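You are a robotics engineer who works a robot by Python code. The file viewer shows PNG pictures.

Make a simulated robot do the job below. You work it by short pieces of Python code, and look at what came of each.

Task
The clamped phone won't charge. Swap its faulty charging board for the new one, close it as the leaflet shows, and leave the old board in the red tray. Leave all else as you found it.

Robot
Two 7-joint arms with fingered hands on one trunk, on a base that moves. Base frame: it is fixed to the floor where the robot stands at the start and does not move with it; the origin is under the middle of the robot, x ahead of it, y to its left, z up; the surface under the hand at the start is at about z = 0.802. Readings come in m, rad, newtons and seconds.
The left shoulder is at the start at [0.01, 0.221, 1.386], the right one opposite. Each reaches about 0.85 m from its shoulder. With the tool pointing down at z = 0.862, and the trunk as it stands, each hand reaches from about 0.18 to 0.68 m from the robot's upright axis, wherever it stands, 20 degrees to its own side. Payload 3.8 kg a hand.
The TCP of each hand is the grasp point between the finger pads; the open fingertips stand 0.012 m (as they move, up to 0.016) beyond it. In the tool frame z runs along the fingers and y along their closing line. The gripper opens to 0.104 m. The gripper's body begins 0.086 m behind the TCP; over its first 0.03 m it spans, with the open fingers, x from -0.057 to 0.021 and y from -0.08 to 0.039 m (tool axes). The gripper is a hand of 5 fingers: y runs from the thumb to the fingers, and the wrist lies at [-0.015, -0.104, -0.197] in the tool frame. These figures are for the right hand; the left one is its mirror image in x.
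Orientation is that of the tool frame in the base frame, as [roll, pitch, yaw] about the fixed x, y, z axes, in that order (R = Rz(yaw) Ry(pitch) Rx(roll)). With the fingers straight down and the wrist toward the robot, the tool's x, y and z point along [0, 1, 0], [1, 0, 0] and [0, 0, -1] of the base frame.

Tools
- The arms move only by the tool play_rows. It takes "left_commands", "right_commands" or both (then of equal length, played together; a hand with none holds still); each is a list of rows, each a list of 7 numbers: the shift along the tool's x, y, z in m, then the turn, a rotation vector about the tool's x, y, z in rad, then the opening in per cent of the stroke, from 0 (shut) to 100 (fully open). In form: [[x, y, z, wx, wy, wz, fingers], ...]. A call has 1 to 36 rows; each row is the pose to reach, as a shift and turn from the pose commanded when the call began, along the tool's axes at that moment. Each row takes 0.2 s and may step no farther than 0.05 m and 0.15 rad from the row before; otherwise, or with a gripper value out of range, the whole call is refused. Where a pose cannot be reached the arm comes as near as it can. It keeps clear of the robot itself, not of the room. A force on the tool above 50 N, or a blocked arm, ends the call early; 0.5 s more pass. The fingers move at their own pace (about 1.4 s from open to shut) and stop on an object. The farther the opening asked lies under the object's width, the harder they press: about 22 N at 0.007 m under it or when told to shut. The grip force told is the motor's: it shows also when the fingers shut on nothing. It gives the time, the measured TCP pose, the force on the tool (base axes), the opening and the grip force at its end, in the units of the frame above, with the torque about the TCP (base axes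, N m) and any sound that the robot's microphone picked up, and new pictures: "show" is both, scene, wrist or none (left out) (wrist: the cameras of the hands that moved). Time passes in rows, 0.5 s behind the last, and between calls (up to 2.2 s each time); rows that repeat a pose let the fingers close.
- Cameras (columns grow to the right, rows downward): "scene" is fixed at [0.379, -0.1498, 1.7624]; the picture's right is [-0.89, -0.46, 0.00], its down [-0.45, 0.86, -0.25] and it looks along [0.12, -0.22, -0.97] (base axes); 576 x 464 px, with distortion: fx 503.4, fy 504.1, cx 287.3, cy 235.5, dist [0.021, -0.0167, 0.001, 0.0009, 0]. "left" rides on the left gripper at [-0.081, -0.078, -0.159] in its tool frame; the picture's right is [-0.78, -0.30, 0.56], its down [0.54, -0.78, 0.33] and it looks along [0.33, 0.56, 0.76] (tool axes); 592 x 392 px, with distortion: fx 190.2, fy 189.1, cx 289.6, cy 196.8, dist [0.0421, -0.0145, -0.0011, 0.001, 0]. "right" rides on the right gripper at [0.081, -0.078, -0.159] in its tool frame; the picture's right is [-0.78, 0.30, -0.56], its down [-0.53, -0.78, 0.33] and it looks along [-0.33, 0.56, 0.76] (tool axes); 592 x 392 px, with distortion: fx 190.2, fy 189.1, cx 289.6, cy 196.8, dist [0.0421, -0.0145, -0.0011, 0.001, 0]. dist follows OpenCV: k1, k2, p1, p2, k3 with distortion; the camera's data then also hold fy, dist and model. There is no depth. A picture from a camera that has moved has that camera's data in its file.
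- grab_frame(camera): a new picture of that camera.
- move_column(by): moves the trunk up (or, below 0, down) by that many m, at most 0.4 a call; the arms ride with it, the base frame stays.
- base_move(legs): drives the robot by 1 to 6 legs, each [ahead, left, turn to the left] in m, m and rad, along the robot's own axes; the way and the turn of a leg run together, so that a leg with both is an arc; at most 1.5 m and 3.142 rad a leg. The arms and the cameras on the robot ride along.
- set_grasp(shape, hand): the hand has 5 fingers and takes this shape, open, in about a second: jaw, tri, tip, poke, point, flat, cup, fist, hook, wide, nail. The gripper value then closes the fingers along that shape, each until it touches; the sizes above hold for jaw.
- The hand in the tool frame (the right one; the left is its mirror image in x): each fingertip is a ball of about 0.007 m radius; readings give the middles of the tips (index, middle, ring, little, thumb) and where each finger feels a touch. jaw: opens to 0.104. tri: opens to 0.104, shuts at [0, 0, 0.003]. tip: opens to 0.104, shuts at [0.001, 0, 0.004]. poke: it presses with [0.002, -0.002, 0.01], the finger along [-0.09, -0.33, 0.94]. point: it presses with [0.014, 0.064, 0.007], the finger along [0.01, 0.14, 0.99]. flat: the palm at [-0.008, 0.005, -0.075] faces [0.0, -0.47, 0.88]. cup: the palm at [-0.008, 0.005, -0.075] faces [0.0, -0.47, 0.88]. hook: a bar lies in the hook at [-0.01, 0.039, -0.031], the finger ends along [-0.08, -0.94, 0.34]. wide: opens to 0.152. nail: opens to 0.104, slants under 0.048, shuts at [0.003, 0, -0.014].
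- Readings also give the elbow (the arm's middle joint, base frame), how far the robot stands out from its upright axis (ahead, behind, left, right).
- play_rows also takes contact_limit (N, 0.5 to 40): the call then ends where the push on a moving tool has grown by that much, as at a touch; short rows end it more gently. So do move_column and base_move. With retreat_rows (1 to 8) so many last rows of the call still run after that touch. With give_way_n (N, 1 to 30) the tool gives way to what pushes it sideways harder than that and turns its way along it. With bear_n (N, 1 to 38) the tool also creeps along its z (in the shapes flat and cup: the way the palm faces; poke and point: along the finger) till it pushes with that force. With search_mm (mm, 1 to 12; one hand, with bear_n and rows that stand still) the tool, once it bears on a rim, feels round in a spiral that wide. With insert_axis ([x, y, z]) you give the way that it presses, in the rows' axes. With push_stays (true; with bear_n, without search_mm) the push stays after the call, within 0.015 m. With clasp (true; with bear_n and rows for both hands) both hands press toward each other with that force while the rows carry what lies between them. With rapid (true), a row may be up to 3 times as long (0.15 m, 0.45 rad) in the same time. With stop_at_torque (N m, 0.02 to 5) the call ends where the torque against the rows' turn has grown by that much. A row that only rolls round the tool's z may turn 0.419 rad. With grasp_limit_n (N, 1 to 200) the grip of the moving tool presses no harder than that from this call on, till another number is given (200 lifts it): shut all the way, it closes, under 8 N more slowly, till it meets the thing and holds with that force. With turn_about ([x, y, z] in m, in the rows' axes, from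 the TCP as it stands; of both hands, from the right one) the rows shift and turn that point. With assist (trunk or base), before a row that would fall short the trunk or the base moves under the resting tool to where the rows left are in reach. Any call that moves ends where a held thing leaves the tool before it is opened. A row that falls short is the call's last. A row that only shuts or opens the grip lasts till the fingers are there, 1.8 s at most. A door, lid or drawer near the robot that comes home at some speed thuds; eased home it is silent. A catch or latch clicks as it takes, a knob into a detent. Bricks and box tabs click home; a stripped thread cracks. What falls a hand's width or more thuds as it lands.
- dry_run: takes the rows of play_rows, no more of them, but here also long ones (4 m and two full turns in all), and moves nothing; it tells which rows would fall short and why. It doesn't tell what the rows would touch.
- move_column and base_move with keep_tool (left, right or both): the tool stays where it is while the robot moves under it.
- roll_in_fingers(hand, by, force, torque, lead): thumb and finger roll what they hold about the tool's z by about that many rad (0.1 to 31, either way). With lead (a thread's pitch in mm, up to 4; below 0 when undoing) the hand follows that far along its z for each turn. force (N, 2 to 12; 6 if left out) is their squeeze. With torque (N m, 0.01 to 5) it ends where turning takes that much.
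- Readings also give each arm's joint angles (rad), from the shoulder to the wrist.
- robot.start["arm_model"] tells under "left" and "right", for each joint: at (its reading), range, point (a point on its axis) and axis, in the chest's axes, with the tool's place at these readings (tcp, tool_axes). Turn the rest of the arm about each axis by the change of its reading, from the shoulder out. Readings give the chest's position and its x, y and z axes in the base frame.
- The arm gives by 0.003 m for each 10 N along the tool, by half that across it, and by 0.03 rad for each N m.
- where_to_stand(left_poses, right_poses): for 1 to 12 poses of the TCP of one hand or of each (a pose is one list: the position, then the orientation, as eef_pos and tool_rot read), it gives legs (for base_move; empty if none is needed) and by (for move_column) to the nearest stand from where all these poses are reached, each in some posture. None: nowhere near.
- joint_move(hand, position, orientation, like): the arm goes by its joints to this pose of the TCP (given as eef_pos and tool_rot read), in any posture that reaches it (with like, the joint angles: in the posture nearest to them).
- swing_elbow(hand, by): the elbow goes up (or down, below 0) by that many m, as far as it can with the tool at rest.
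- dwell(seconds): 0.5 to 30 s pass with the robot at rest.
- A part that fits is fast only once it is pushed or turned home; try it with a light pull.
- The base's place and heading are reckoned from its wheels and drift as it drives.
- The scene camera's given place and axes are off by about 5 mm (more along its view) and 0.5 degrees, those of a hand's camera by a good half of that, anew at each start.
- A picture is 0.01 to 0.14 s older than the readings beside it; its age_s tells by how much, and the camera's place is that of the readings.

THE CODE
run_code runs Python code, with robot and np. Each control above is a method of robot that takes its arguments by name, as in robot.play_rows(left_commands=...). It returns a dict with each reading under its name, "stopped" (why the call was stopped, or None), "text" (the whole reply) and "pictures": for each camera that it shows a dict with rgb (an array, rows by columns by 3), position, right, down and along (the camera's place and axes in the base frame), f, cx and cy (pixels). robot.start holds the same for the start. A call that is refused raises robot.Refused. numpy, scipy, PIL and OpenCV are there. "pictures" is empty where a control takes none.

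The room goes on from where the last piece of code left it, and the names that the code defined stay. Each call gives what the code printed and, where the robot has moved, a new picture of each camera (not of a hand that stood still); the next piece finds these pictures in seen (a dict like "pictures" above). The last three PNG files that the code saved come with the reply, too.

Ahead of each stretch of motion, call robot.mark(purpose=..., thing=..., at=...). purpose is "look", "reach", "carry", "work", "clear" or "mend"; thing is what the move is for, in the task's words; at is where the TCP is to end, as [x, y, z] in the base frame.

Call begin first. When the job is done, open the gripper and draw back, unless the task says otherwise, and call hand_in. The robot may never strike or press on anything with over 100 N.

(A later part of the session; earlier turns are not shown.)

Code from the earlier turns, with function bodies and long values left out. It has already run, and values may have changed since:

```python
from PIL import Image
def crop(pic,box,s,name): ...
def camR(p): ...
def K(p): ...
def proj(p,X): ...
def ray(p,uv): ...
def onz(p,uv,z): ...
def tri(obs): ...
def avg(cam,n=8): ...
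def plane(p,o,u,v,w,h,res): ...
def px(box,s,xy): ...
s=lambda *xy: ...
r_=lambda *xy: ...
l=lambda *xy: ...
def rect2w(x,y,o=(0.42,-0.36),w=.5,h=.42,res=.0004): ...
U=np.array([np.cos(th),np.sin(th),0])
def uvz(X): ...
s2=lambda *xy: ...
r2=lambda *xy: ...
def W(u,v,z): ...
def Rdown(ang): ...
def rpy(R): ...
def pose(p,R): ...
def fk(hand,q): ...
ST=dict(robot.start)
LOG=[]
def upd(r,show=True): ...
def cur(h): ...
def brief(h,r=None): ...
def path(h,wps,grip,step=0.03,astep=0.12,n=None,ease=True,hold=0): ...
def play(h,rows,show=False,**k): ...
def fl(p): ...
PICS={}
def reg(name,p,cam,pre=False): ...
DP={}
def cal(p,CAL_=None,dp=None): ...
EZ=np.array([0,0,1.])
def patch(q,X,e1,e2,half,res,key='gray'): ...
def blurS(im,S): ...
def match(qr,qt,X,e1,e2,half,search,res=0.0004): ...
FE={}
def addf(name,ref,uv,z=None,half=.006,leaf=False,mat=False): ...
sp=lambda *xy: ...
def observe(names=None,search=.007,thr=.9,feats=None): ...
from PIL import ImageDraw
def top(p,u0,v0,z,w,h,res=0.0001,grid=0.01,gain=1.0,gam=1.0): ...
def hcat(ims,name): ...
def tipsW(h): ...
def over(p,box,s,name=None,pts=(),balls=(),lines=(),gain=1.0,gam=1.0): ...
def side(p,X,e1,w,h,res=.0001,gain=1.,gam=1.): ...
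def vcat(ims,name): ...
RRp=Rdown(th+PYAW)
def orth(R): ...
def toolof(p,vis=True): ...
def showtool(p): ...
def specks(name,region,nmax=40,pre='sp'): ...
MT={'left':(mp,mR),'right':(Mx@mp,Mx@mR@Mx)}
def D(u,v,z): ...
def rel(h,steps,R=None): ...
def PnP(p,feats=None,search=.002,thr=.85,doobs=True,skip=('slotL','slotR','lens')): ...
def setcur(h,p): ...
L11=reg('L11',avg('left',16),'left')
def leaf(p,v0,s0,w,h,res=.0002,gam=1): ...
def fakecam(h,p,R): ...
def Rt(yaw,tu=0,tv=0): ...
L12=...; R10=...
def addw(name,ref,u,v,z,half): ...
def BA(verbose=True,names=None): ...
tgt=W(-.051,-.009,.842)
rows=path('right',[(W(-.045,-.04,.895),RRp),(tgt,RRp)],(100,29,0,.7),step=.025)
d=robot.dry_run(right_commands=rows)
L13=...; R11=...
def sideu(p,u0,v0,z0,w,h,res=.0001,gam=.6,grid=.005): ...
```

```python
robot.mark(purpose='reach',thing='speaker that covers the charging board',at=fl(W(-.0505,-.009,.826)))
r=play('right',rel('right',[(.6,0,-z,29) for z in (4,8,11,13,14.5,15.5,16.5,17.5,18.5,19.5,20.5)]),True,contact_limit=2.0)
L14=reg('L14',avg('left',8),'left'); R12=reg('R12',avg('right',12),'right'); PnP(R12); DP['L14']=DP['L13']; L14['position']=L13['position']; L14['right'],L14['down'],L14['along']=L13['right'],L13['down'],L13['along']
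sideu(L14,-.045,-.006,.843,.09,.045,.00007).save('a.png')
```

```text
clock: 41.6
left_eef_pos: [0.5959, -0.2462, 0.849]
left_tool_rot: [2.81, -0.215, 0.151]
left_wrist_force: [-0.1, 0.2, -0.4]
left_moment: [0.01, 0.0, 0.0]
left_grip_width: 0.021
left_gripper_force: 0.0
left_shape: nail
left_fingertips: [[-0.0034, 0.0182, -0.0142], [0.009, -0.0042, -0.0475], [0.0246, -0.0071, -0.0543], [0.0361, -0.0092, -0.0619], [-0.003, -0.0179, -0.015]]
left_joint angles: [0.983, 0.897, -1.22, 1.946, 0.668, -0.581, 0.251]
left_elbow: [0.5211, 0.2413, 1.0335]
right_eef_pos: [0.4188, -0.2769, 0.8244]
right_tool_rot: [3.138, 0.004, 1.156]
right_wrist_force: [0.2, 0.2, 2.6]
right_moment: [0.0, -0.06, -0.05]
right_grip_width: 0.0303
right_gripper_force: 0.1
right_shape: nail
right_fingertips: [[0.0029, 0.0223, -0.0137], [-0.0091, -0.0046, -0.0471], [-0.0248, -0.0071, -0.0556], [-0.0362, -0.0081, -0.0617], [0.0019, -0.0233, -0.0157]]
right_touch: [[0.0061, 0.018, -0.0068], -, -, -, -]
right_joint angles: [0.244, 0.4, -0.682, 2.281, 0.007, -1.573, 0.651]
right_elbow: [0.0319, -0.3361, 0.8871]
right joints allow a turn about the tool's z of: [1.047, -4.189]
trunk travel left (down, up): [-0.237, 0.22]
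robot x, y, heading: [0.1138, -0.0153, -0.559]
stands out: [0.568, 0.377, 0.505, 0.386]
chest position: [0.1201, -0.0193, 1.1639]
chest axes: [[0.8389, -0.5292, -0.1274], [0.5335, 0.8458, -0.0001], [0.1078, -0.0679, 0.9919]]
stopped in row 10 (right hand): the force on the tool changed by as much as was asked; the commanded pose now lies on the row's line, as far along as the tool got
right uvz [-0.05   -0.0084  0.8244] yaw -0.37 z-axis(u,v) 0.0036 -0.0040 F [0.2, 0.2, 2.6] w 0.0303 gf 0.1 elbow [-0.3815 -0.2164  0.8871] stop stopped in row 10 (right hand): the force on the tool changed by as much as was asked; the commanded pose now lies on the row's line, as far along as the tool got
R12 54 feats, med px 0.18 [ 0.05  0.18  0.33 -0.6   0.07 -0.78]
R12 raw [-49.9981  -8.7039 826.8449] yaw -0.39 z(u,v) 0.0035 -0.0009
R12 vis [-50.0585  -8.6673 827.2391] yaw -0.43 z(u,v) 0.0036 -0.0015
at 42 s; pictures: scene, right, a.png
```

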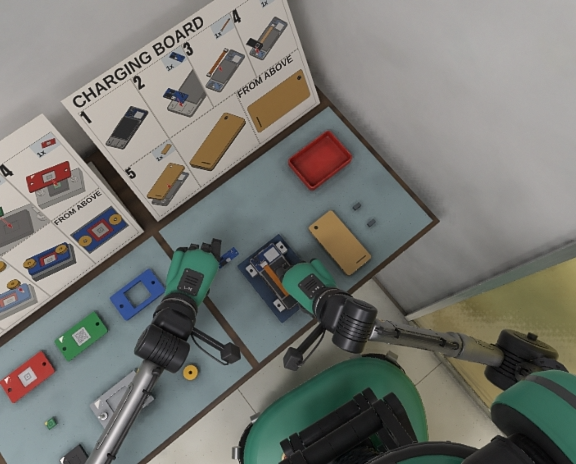

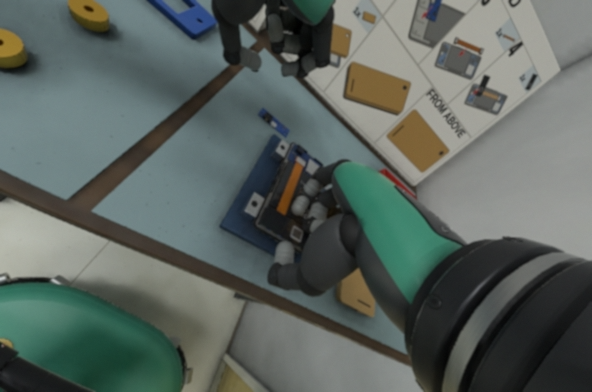

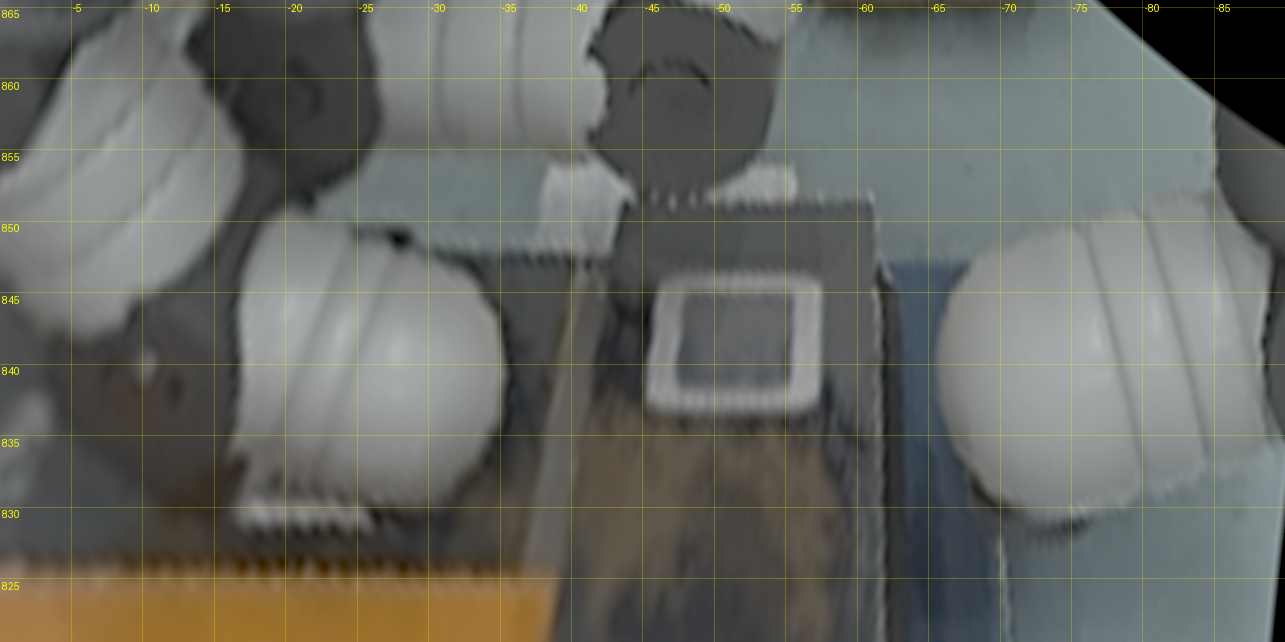

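```python
for lg in LOG: print(lg['clock'],np.round(uvz(lg['right_eef_pos'])[0]*1e3,1),np.round(uvz(lg['left_eef_pos'])[0]*1e3,1))
for n,p in PICS.items():
    if p['cam']!='scene': print(n,np.round(uvz(toolof(p,False)[0])[0]*1e3,1),np.round(uvz(toolof(p,True)[0])[0]*1e3,1))
print(np.round(uvz(toolof(dict(seen['right'],cam='right'),False)[0])[0]*1e3,1))
```

```text
1.6 [ -21.  -210.4  997.9] [   7.7  226.6 1049.9]
6.8 [ -16.1 -202.1  997.5] [   2.8  236.  1050.2]
10.9 [ -15.9 -202.2  997.3] [ -0.5  74.5 990.6]
14.8 [ -16.5 -201.9  999.5] [  1.2  74.3 990. ]
15.7 [ -16.5 -203.2  998.9] [  0.8  74.7 988.4]
17.4 [ -16.5 -203.3  998.6] [ -1.5   3.3 896.4]
19.1 [ -16.5 -203.2  998.5] [ -2.4  -1.7 838. ]
21.2 [ -16.5 -203.4  998.4] [ -2.3  -4.3 836.7]
23.4 [ -16.6 -203.1  998.4] [ -0.6  -3.5 843.8]
26.2 [ -16.5 -203.3  998.4] [ -21.9 -139.   820.9]
28.0 [ -16.6 -203.1  998.4] [ -20.4 -138.6  814.8]
29.5 [ -16.6 -203.2  998.5] [ -20.5 -138.7  814.6]
31.5 [ -16.4 -203.   998.5] [ 18.8 -74.2 856.3]
32.4 [ -16.5 -203.2  998.4] [ 18.7 -74.7 856.3]
35.0 [ -16.5 -203.1  998.4] [100.7  90.1 849. ]
35.9 [ -16.6 -203.1  998.5] [100.4  90.  848.9]
39.1 [-50.8  -9.2 840.1] [100.5  90.  848.9]
41.6 [-50.   -8.4 824.4] [100.4  90.1 849. ]
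R0 [ -26.7 -227.6  977.2] [ -26.4 -227.9  977.5]
L0 [   7.4  226.4 1050.4] [   7.2  226.2 1049.9]
R1 [ -20.2 -213.3  999.5] [ -20.1 -212.5 1000.2]
R2 [ -16.1 -203.7 1000.1] [ -16.8 -203.7 1000.2]
L2 [   1.9  235.6 1050.5] [   2.   235.6 1049.8]
L3 [  0.4  73.9 990.4] [  0.7  74.9 990.2]
L4 [  0.9  74.9 990.3] [  0.7  74.6 990.6]
R3 [ -16.9 -203.6 1001.4] [ -16.7 -203.8 1001.2]
L5 [ -1.2   3.5 896.9] [ -1.4   3.6 896.9]
R4 [ -16.5 -204.1 1000.4] [ -16.5 -204.1 1000.2]
L6 [ -2.3  -2.8 838.4] [ -1.5  -2.4 838.2]
R5 [ -16.5 -204.  1000.3] [ -16.5 -204.  1000.1]
L7 [ -2.1  -4.3 836.1] [ -1.8  -4.1 836.4]
R6 [ -16.5 -204.3 1000. ] [ -16.5 -204.3 1000. ]
L8 [ -1.4  -3.4 843.1] [ -1.4  -3.7 843.9]
R7 [ -16.6 -203.9 1000.2] [ -16.6 -203.9 1000.2]
L9 [ -21.8 -138.5  820.4] [ -21.7 -139.   820.8]
R8 [ -16.5 -204.1 1000.2] [ -16.5 -204.1 1000.2]
L10 [ -19.9 -138.4  814.7] [ -20.7 -138.7  814.5]
L11 [ 20.5 -74.6 856.8] [ 19.7 -75.4 856.4]
R9 [ -16.5 -203.9 1000.2] [ -16.4 -204.  1000. ]
L12 [ 99.7  90.2 848.4] [ 99.7  90.8 849. ]
R10 [ -16.6 -204.  1000.2] [ -16.5 -204.   999.9]
L13 [ 99.6  90.  848.2] [ 99.6  90.7 848.9]
R11 [-49.8  -9.7 842.1] [-51.2  -9.  842.6]
L14 [ 99.6  90.  848.2] [ 99.6  90.7 848.9]
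R12 [-50.   -8.7 826.8] [-50.1  -8.7 827.2]
[-50.   -8.7 826.8]
at 42 s; pictures: none, as the robot has not moved
```

```python
MT['right']=(np.array([0.0803,-0.078,-0.1613]),MT['right'][1])
def samepose(p,ref):
    for k in('position','right','down','along'): p[k]=ref[k]
    DP[p['name']]=DP[ref['name']]; return p
def rep(h):
    print(' tips',np.round(np.array(ST[h+'_fingertips'])[[0,4]]*1e3,1).tolist(),'touch',LOG[-1].get(h+'_touch'),'mean F',LOG[-1].get(h+'_mean force'),'M',ST[h+'_moment'],[x for x in LOG[-1]['text'].split('\n') if x.startswith('heard') or 'search' in x or 'felt' in x])
r=play('right',rel('right',[(-.3,0,.2,0)]*3),grasp_limit_n=14); rep('right')
L15=samepose(reg('L15',avg('left',8),'left'),L13); R13=reg('R13',avg('right',12),'right'); PnP(R13)
sideu(L15,-.045,-.006,.843,.09,.045,.00007).save('a.png')
over(R13,(230,180,330,280),9,'b.png',gam=.6)
```

```text
right uvz [-0.0507 -0.008   0.8245] yaw -0.37 z-axis(u,v) 0.0016 -0.0040 F [1.5, -0.1, -0.2] w 0.0163 gf 4.5 elbow [-0.382  -0.2185  0.8894] stop None
 tips [[3.8, 15.1, -13.8], [3.3, -14.8, -14.9]] touch [[0.0026, 0.011, -0.0095], None, None, None, [0.0054, -0.01, -0.009]] mean F [1.36, -0.56, -0.07] M [0.0, 0.01, 0.0] []
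R13 52 feats, med px 0.19 [-0.7   0.81  1.14  0.23 -0.94 -1.7 ]
R13 raw [-49.7185  -8.7661 823.7325] yaw -0.39 z(u,v) 0.0017 -0.0037
R13 vis [-50.6966  -8.3417 824.8849] yaw -0.49 z(u,v) 0.0024 -0.0032
at 43 s; pictures: scene, right, a.png, b.png
```

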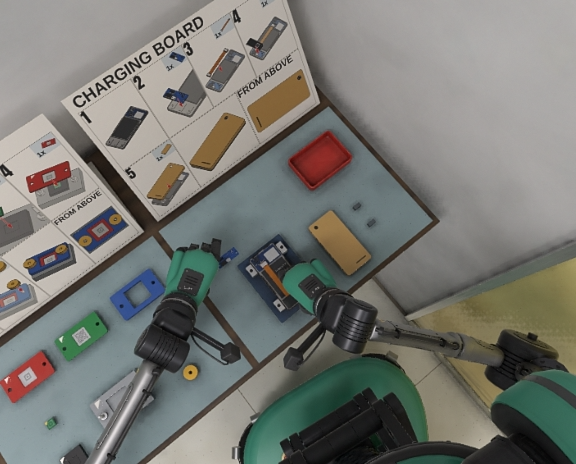

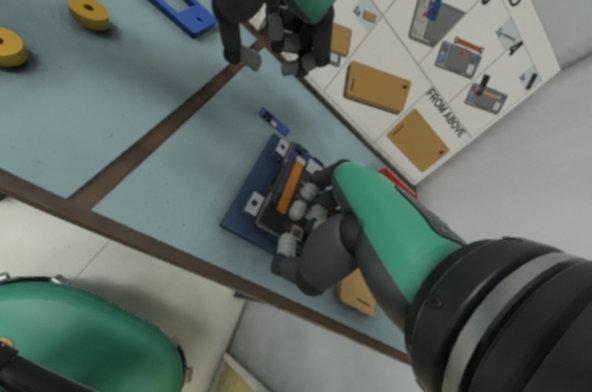

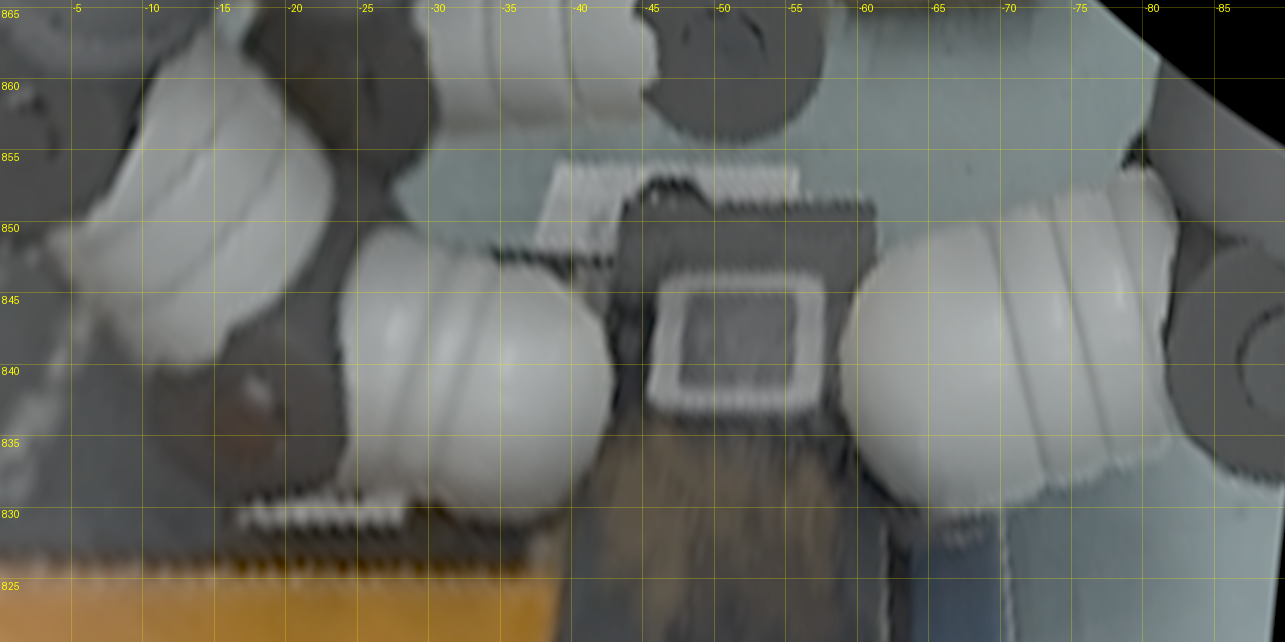

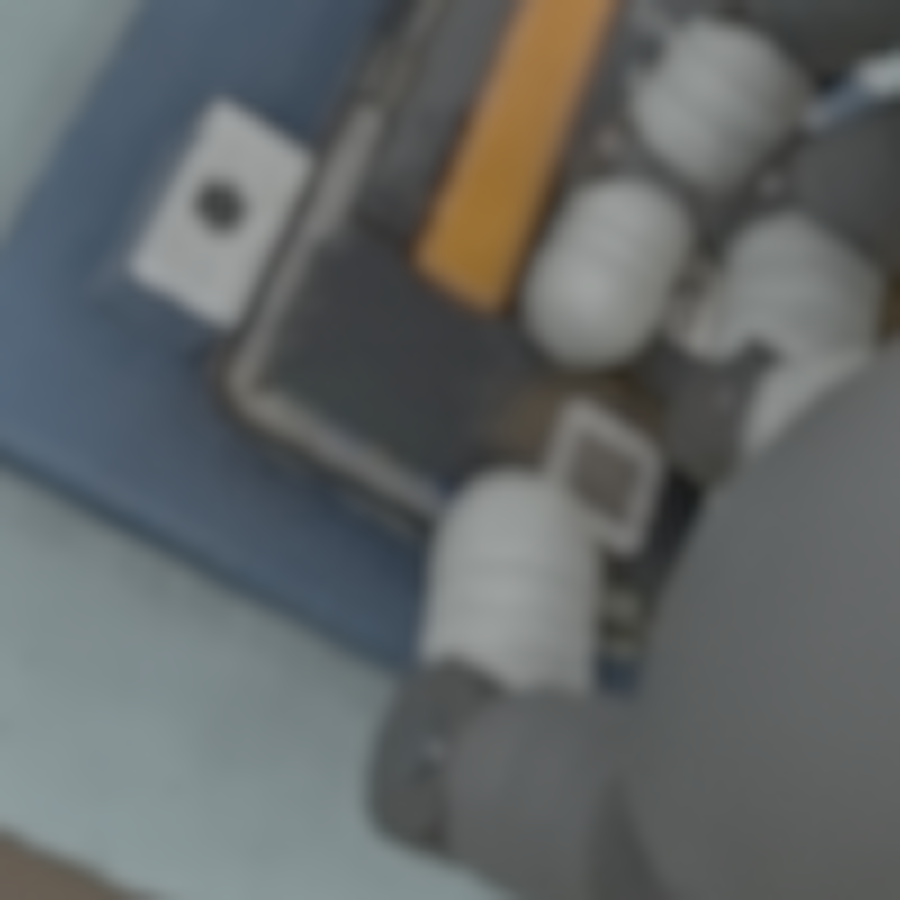

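```python
robot.mark(purpose='work',thing='speaker: pull it off its pins',at=fl(W(-.0507,-.0083,.833)))
r=play('right',rel('right',[(0,0,z,0) for z in (0,0,.7,1.5,2.5,3.5,4.5,6,8)]),contact_limit=14); rep('right')
L16=samepose(reg('L16',avg('left',8),'left'),L13); R14=reg('R14',avg('right',12),'right'); PnP(R14,skip=('ring',))
over(L16,(420,0,592,170),7,'a.png',gam=.6)
over(R14,(230,180,330,280),9,'b.png',gam=.6)
```

```text
right uvz [-0.0514 -0.0078  0.832 ] yaw -0.37 z-axis(u,v) 0.0016 -0.0040 F [-0.4, 0.0, -0.3] w 0.0149 gf 5.0 elbow [-0.3759 -0.2209  0.8843] stop None
 tips [[2.7, 13.4, -14.6], [1.3, -15.0, -15.0]] touch [[0.0013, 0.009, -0.0092], None, None, None, [0.0051, -0.0107, -0.008]] mean F None M [-0.01, 0.02, 0.03] ['heard: pop']
R14 54 feats, med px 0.17 [ 0.58  0.28  0.71  0.7  -0.41 -0.57]
R14 raw [-51.3026  -8.7526 831.4664] yaw -0.40 z(u,v) 0.0031 -0.0028
R14 vis [-50.9046  -8.1841 832.1181] yaw -0.44 z(u,v) 0.0032 -0.0020
at 46 s; pictures: scene, right, a.png, b.png
```

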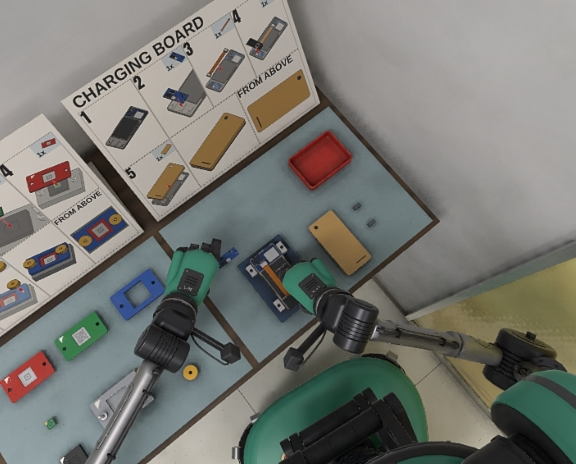

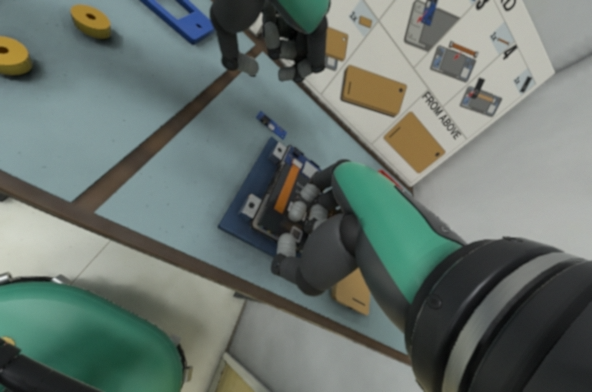

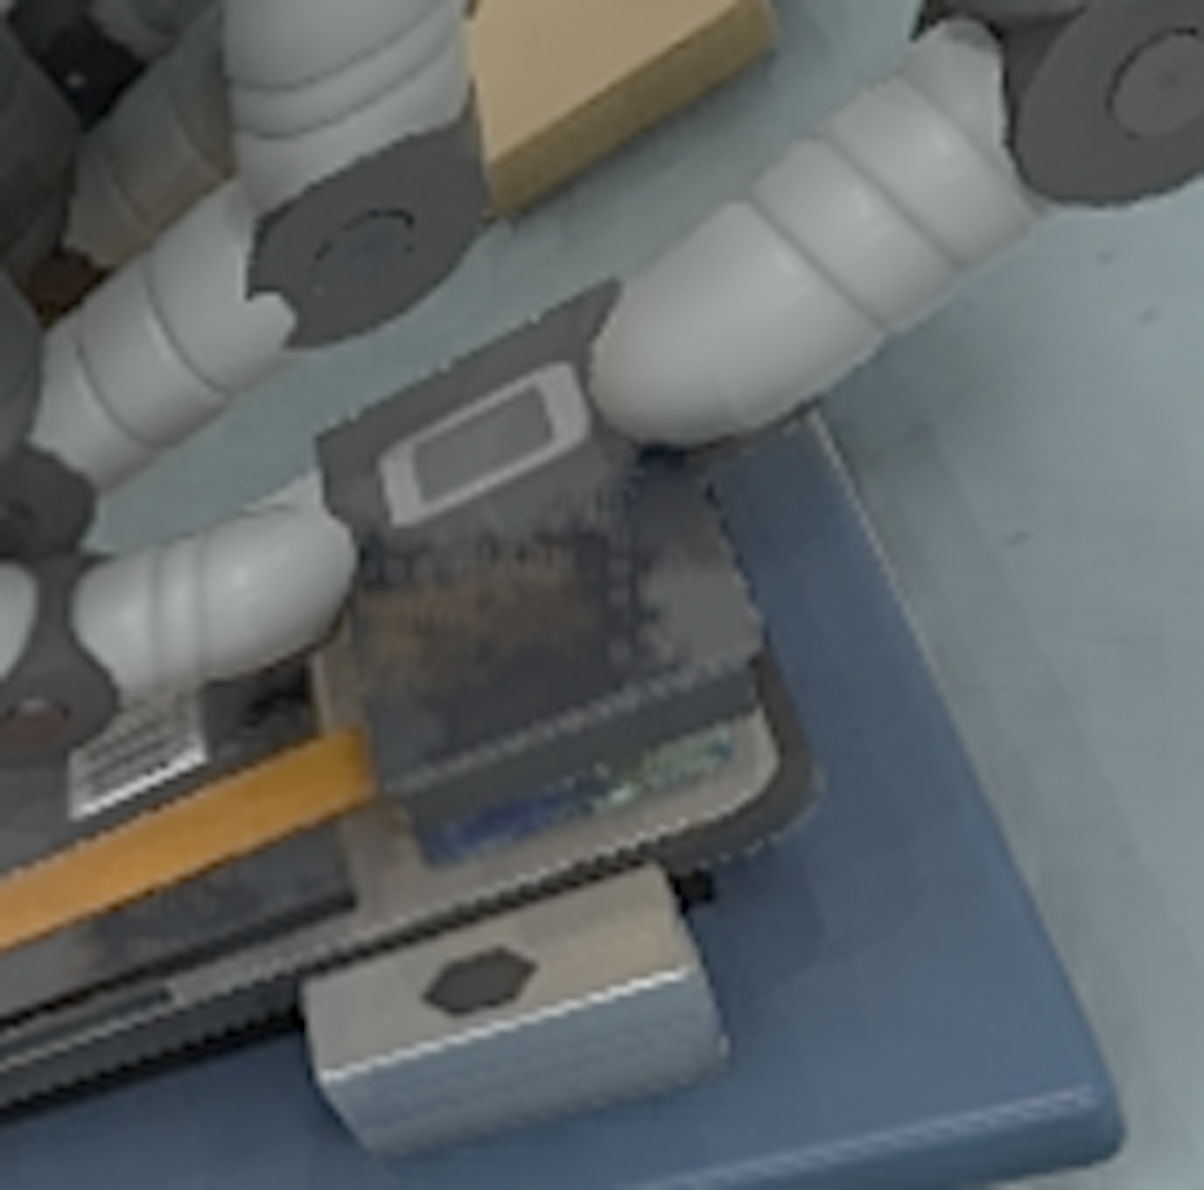

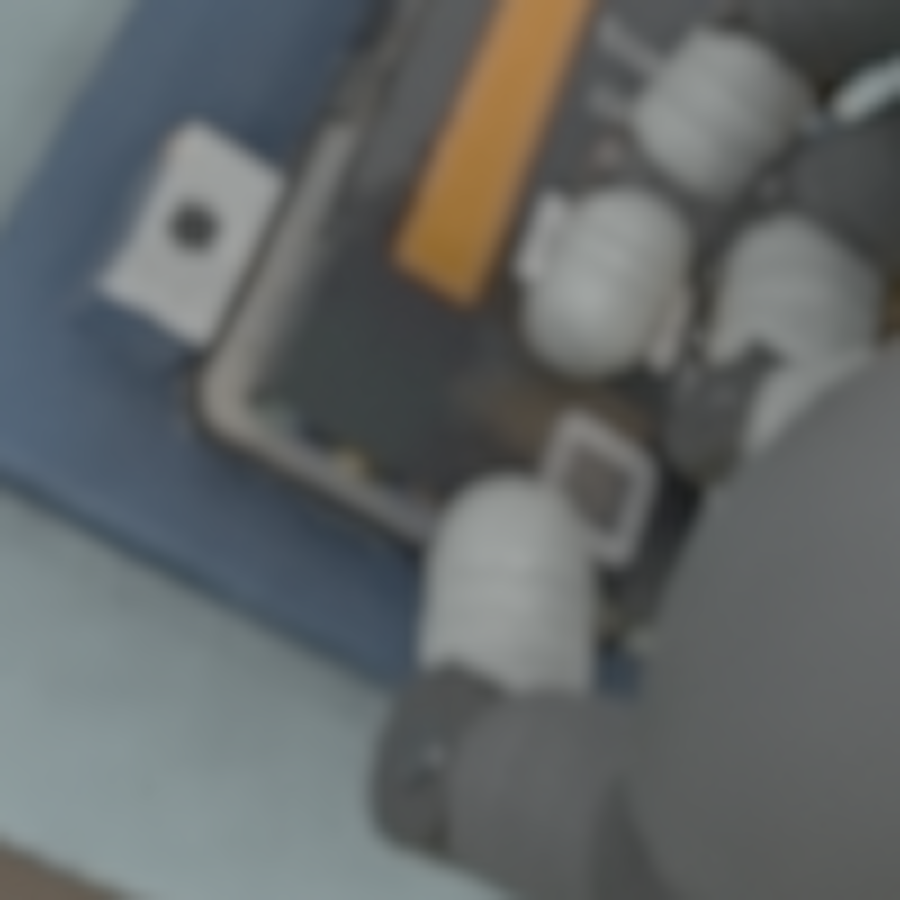

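```python
FE['ring']['gone']=True
setcur('right',R14)
SPK=dict(R13=toolof(R13),R14=toolof(R14))
tgt=W(.115,-.075,.806)
rows=path('right',[(W(-.048,-.01,.852),RRp),(W(.04,-.05,.862),RRp),(W(.112,-.074,.832),RRp),(tgt,RRp)],0,step=.02)
d=robot.dry_run(right_commands=rows); print(len(rows),d['text'][:100])
if d['text'].startswith('every row'):
    robot.mark(purpose='carry',thing='speaker, set aside on the mat',at=fl(W(.115,-.075,.800)))
    r=play('right',rows); rep('right')
    r=play('right',rel('right',[(0,0,-z,0) for z in (2,3.5,4.5,5.5,6.5,7.5,8.5,9.5,10.5)]),contact_limit=1.5); rep('right')
    L17=samepose(reg('L17',avg('left',16),'left'),L13); R15=reg('R15',avg('right',12),'right'); PnP(R15,skip=())
    over(L17,(430,30,560,160),9,'a.png',gam=.6)
    over(R15,(230,180,330,280),9,'b.png',gam=.6)
    over(L17,(300,60,400,160),9,'c.png',gam=.6)
```

```text
14 every row is in reach
right fingertips at the last pose, as now bent (base frame): [[0.558, -0.406, 
right uvz [ 0.1155 -0.0723  0.8046] yaw -0.37 z-axis(u,v) -0.0066 0.0020 F [-0.2, 0.2, -1.0] w 0.0148 gf 4.8 elbow [-0.2869 -0.2028  0.915 ] stop None
 tips [[2.7, 13.4, -14.6], [2.9, -15.1, -15.0]] touch [[0.002, 0.0101, -0.0089], None, None, None, [0.0055, -0.0118, -0.0078]] mean F None M [0.01, 0.02, -0.03] []
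right uvz [ 0.1155 -0.0739  0.8003] yaw -0.37 z-axis(u,v) -0.0066 0.0020 F [0.2, 0.6, -0.2] w 0.0149 gf 5.3 elbow [-0.2846 -0.2006  0.9122] stop stopped in row 6 (right hand): the force on the tool changed by as much as was asked; the commanded pose now lies on the row's line, as far along as the tool got
 tips [[3.2, 14.4, -13.8], [2.9, -15.1, -15.0]] touch [[0.0012, 0.0108, -0.0096], None, None, None, [0.0047, -0.011, -0.008]] mean F None M [-0.03, 0.01, 0.0] []
R15 25 feats, med px 0.16 [-0.73  1.11 -0.17  0.3   0.06 -2.26]
R15 raw [116.7045 -75.1197 800.4046] yaw -0.32 z(u,v) -0.0039 0.0024
R15 vis [115.383  -74.5252 800.1966] yaw -0.45 z(u,v) -0.0041 0.0026
at 51 s; pictures: scene, right, a.png, b.png, c.png
```

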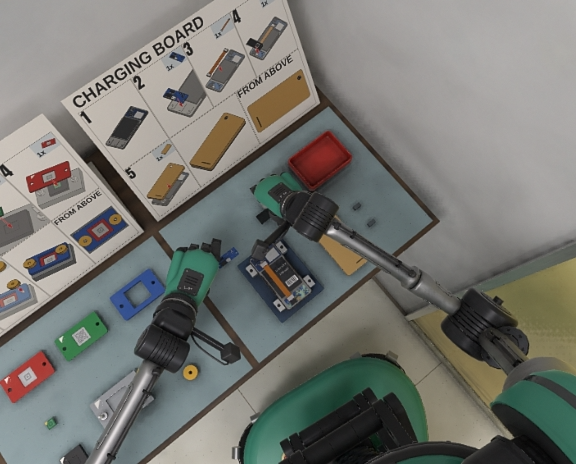

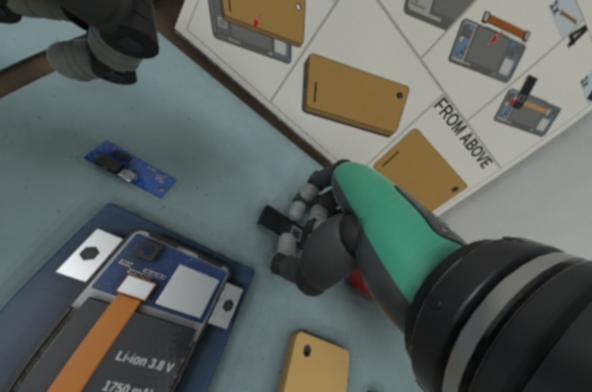

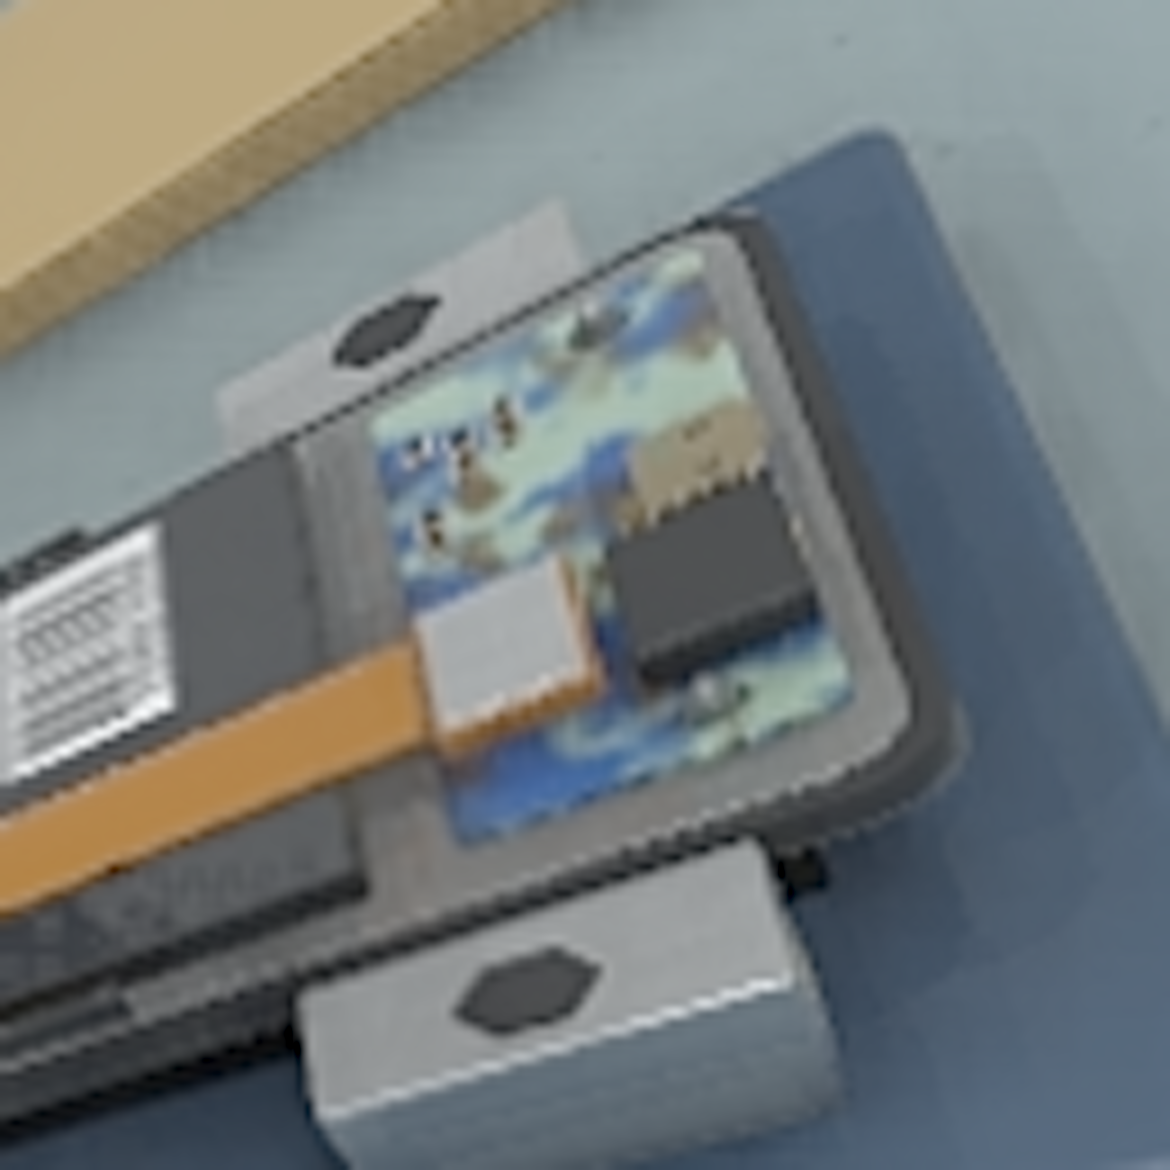

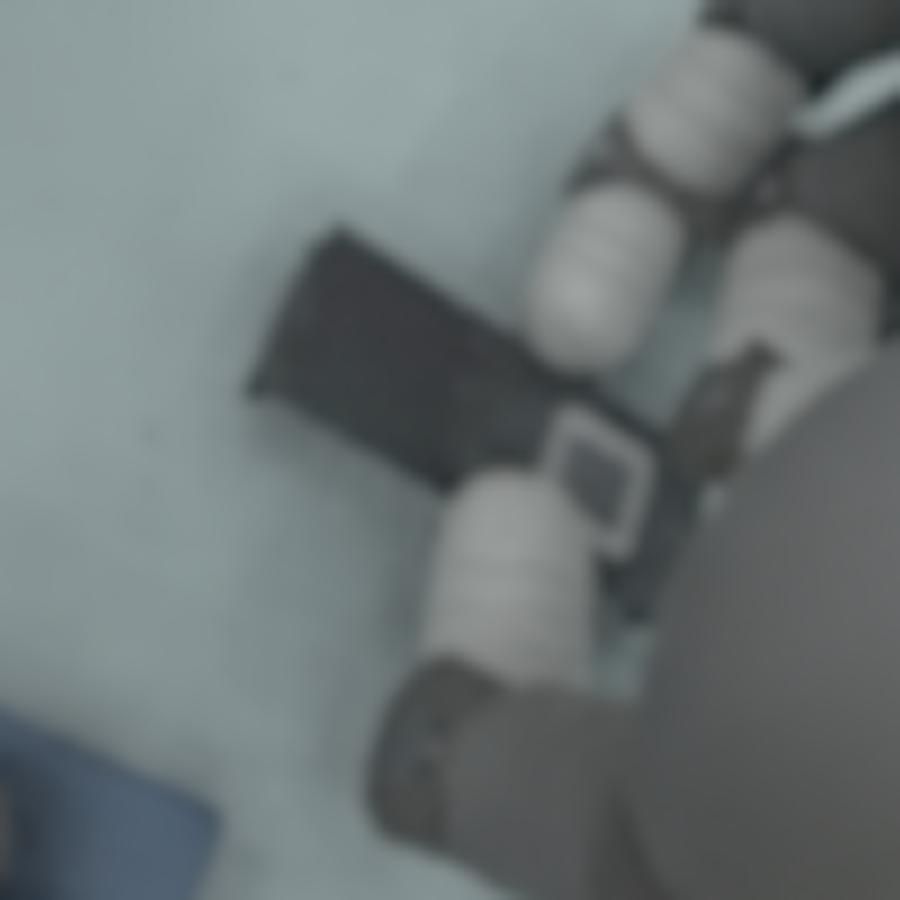

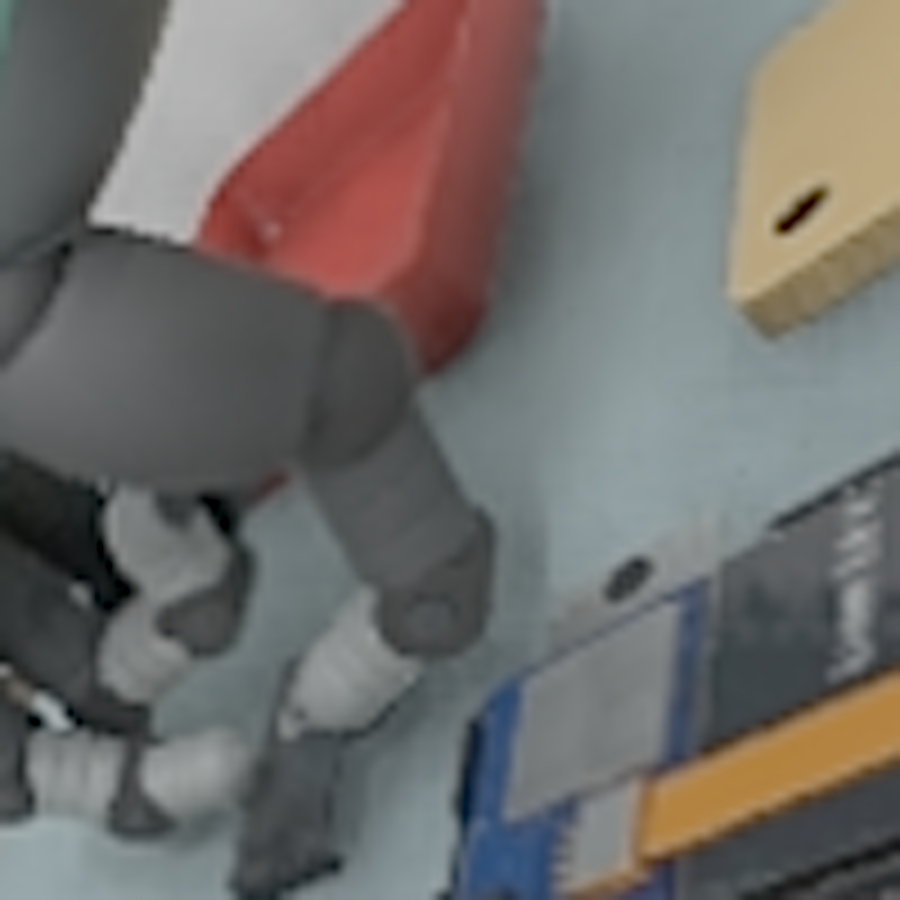

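```python
SPK['R15']=toolof(R15)
tgt=W(.03,-.145,.858)
robot.mark(purpose='clear',thing='speaker, left on the mat',at=fl(tgt))
r=play('right',rel('right',[(0,0,0,31)]),grasp_limit_n=200)
setcur('right',R15)
r=play('right',path('right',[(W(.114,-.076,.832),RRp),(tgt,RRp)],31,step=.022))
L18=samepose(reg('L18',avg('left',16),'left'),L13); R16=reg('R16',avg('right',24),'right'); S3=reg('S3',avg('scene',16),'scene'); PnP(R16,skip=())
vcat([top(p,-.05,-.004,.8295,.075,.036,.00007,grid=.005,gam=.6) for p in (L18,R16)],'a.png')
over(R16,(20,120,320,392),4,'b.png',gam=.6)
```

```text
right uvz [ 0.1156 -0.074   0.7999] yaw -0.37 z-axis(u,v) -0.0066 0.0020 F [0.1, -0.1, -0.8] w 0.0328 gf 0.1 elbow [-0.2846 -0.2006  0.9122] stop None
right uvz [ 0.0285 -0.1455  0.8584] yaw -0.42 z-axis(u,v) 0.0046 0.0010 F [-0.3, -0.5, -0.7] w 0.0326 gf 0.1 elbow [-0.3555 -0.2596  0.9139] stop None
R16 37 feats, med px 0.19 [-0.1   1.03 -0.83  0.84 -0.28 -0.42]
R16 raw [  28.9971 -146.0624  858.6441] yaw -0.38 z(u,v) 0.0059 -0.0011
R16 vis [  28.4536 -145.0521  857.742 ] yaw -0.40 z(u,v) 0.0058 -0.0002
at 55 s; pictures: scene, right, a.png, b.png
```

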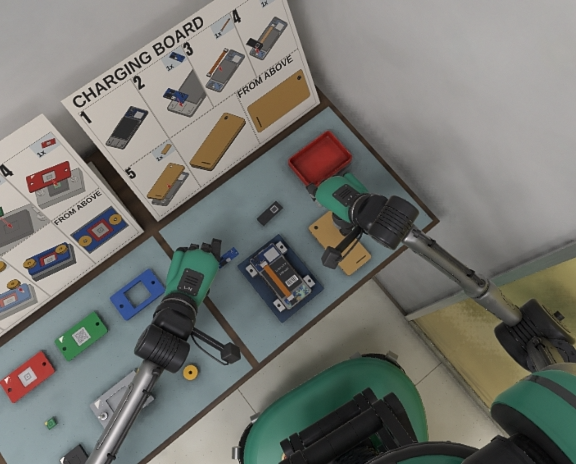

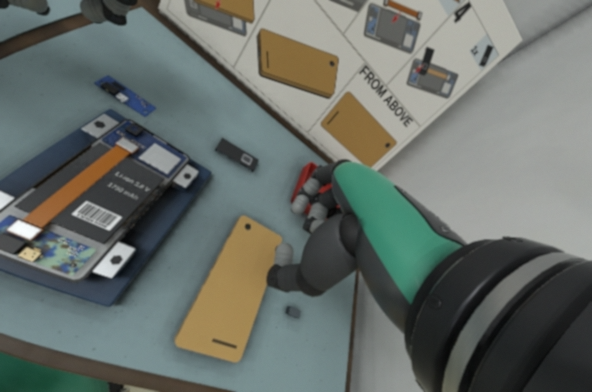

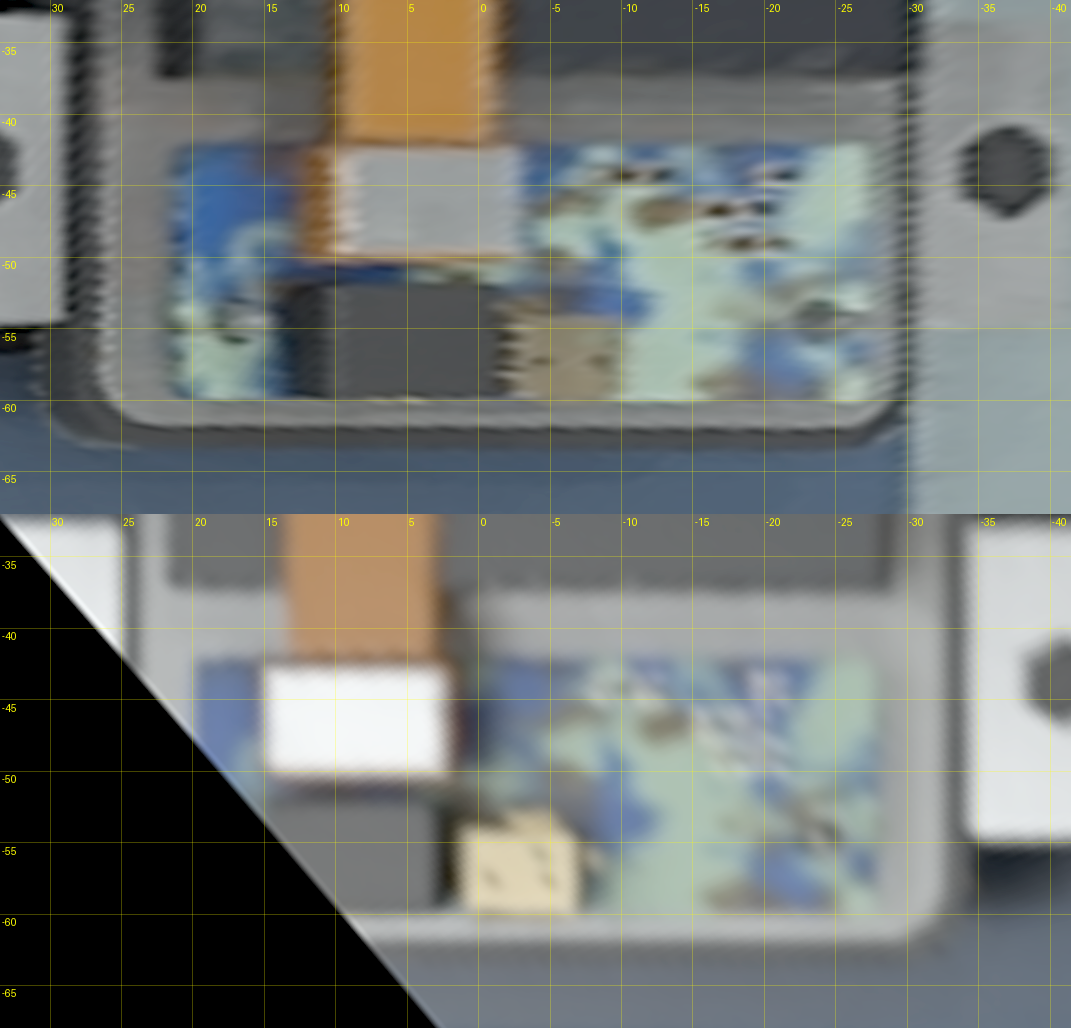

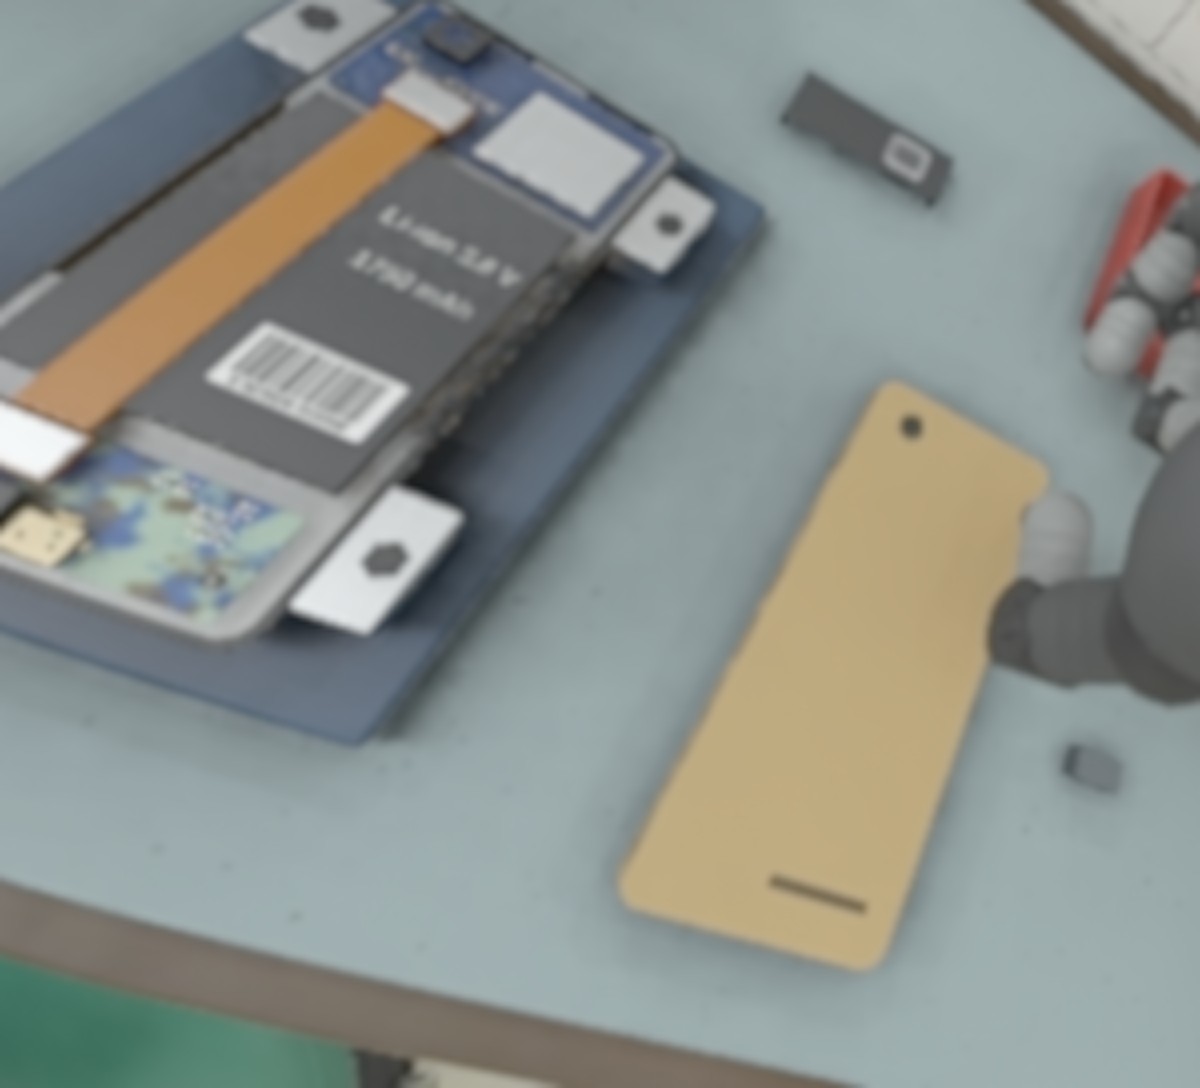

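```python
for n,u,v,hf in [('ob1',-47.5,-13,.004),('ob2',-56,-20,.004),('ob3',-46,-23,.004)]: addw(n,'L18',u,v,.8295,hf)
addw('plugB','L18',-46.2,7.2,.833,.008)
observe(['R16','S3'],search=.003,thr=.75,feats=['ob1','ob2','ob3','plugB']); observe(['L18'],feats=[k for k,f in FE.items() if not f.get('gone') and k not in('ob1','ob2','ob3','plugB')],search=.002,thr=.88)
for n in('R13','R14'): FE['ring']['obs'].pop(n,None)
BA(names=['L11','L12','L13','L18','R11','R12','R13','R14','R15','R16'])
top(L18,-.006,.007,.8326,.04,.1,.0001,grid=.005,gam=.6).save('t1.png'); hcat([top(p,-.006,.007,.8326,.04,.1,.0001,grid=.005,gam=.6) for p in(L11,L18,R16)],'a.png')
```

```text
scene [-1.3031  1.0834 -5.6825 -3.8037 -5.1703  1.5235] +- [0.89 1.21 0.97 1.22 0.92 1.  ]
left [ 0.14   -0.6733 -3.3887 -1.9599  5.2967  5.3108] +- [0.43 0.39 0.5  0.71 0.62 0.78]
right [-0.1644  1.9603  2.1494  2.1528 -1.6242  0.5137] +- [0.49 0.37 0.54 0.74 0.55 0.85]
pre [0.4681 2.0855 3.3661] +- [0.38 0.39 0.64]
L11 51 med px 0.15 [-1.14 -0.28 -0.61 -1.85  1.1   1.26]
L12 56 med px 0.08 [ 0.28  0.34  0.24 -0.41 -0.58 -0.3 ]
L13 59 med px 0.08 [ 0.23  0.41  0.35 -0.28 -0.64 -0.31]
R11 58 med px 0.09 [-0.63  0.67  0.22 -0.12  0.43  0.45]
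R12 54 med px 0.11 [ 0.42 -0.33  0.01 -0.59  0.02 -0.07]
R13 52 med px 0.12 [-0.37  0.28  0.93  0.39 -0.82 -0.92]
R14 54 med px 0.13 [ 0.9  -0.25  0.55  0.89 -0.2   0.23]
R15 25 med px 0.07 [-0.55  0.36 -0.46  0.41 -0.11 -1.49]
L18 62 med px 0.07 [ 0.17  0.44  0.43 -0.17 -0.87 -0.04]
R16 40 med px 0.15 [ 0.05  0.5  -0.91  0.79  0.25  0.12]
UL [ 40.9   32.34 827.14] 16
UR [ 40.49 -41.56 827.09] 7
LR [-43.63 -41.11 826.11] 7
LL [-43.46  32.96 826.67] 24
lens [ 50.57  12.6  835.99] 9
slotL [-53.43  -4.2  836.23] 11
slotR [-53.51 -24.17 836.27] 11
nbR [ 95.15  33.56 802.71] 16
nbL [ 96.48  70.86 803.33] 20
ring [-51.03 -15.9  834.34] 7
barL [-22.95  -5.3  831.82] 11
barR [-22.78 -24.61 831.5 ] 8
txt1 [  4.62  -8.25 831.76] 8
txt2 [  4.7  -20.36 831.56] 8
shield [ 32.17  -7.22 831.08] 11
shield2 [ 49.14  -6.1  831.34] 12
plug [ 33.97   6.33 833.32] 13
sUL [ 40.79  32.28 826.95] 20
sLL [-43.25  32.92 827.  ] 27
sLR [-43.64 -41.25 826.78] 12
ob1 [-47.35 -13.78 829.11] 3
ob2 [-55.82 -20.58 829.27] 3
ob3 [-45.83 -23.84 829.08] 3
plugB [-46.12   7.23 833.29] 2
at 55 s; pictures: t1.png, a.png
```

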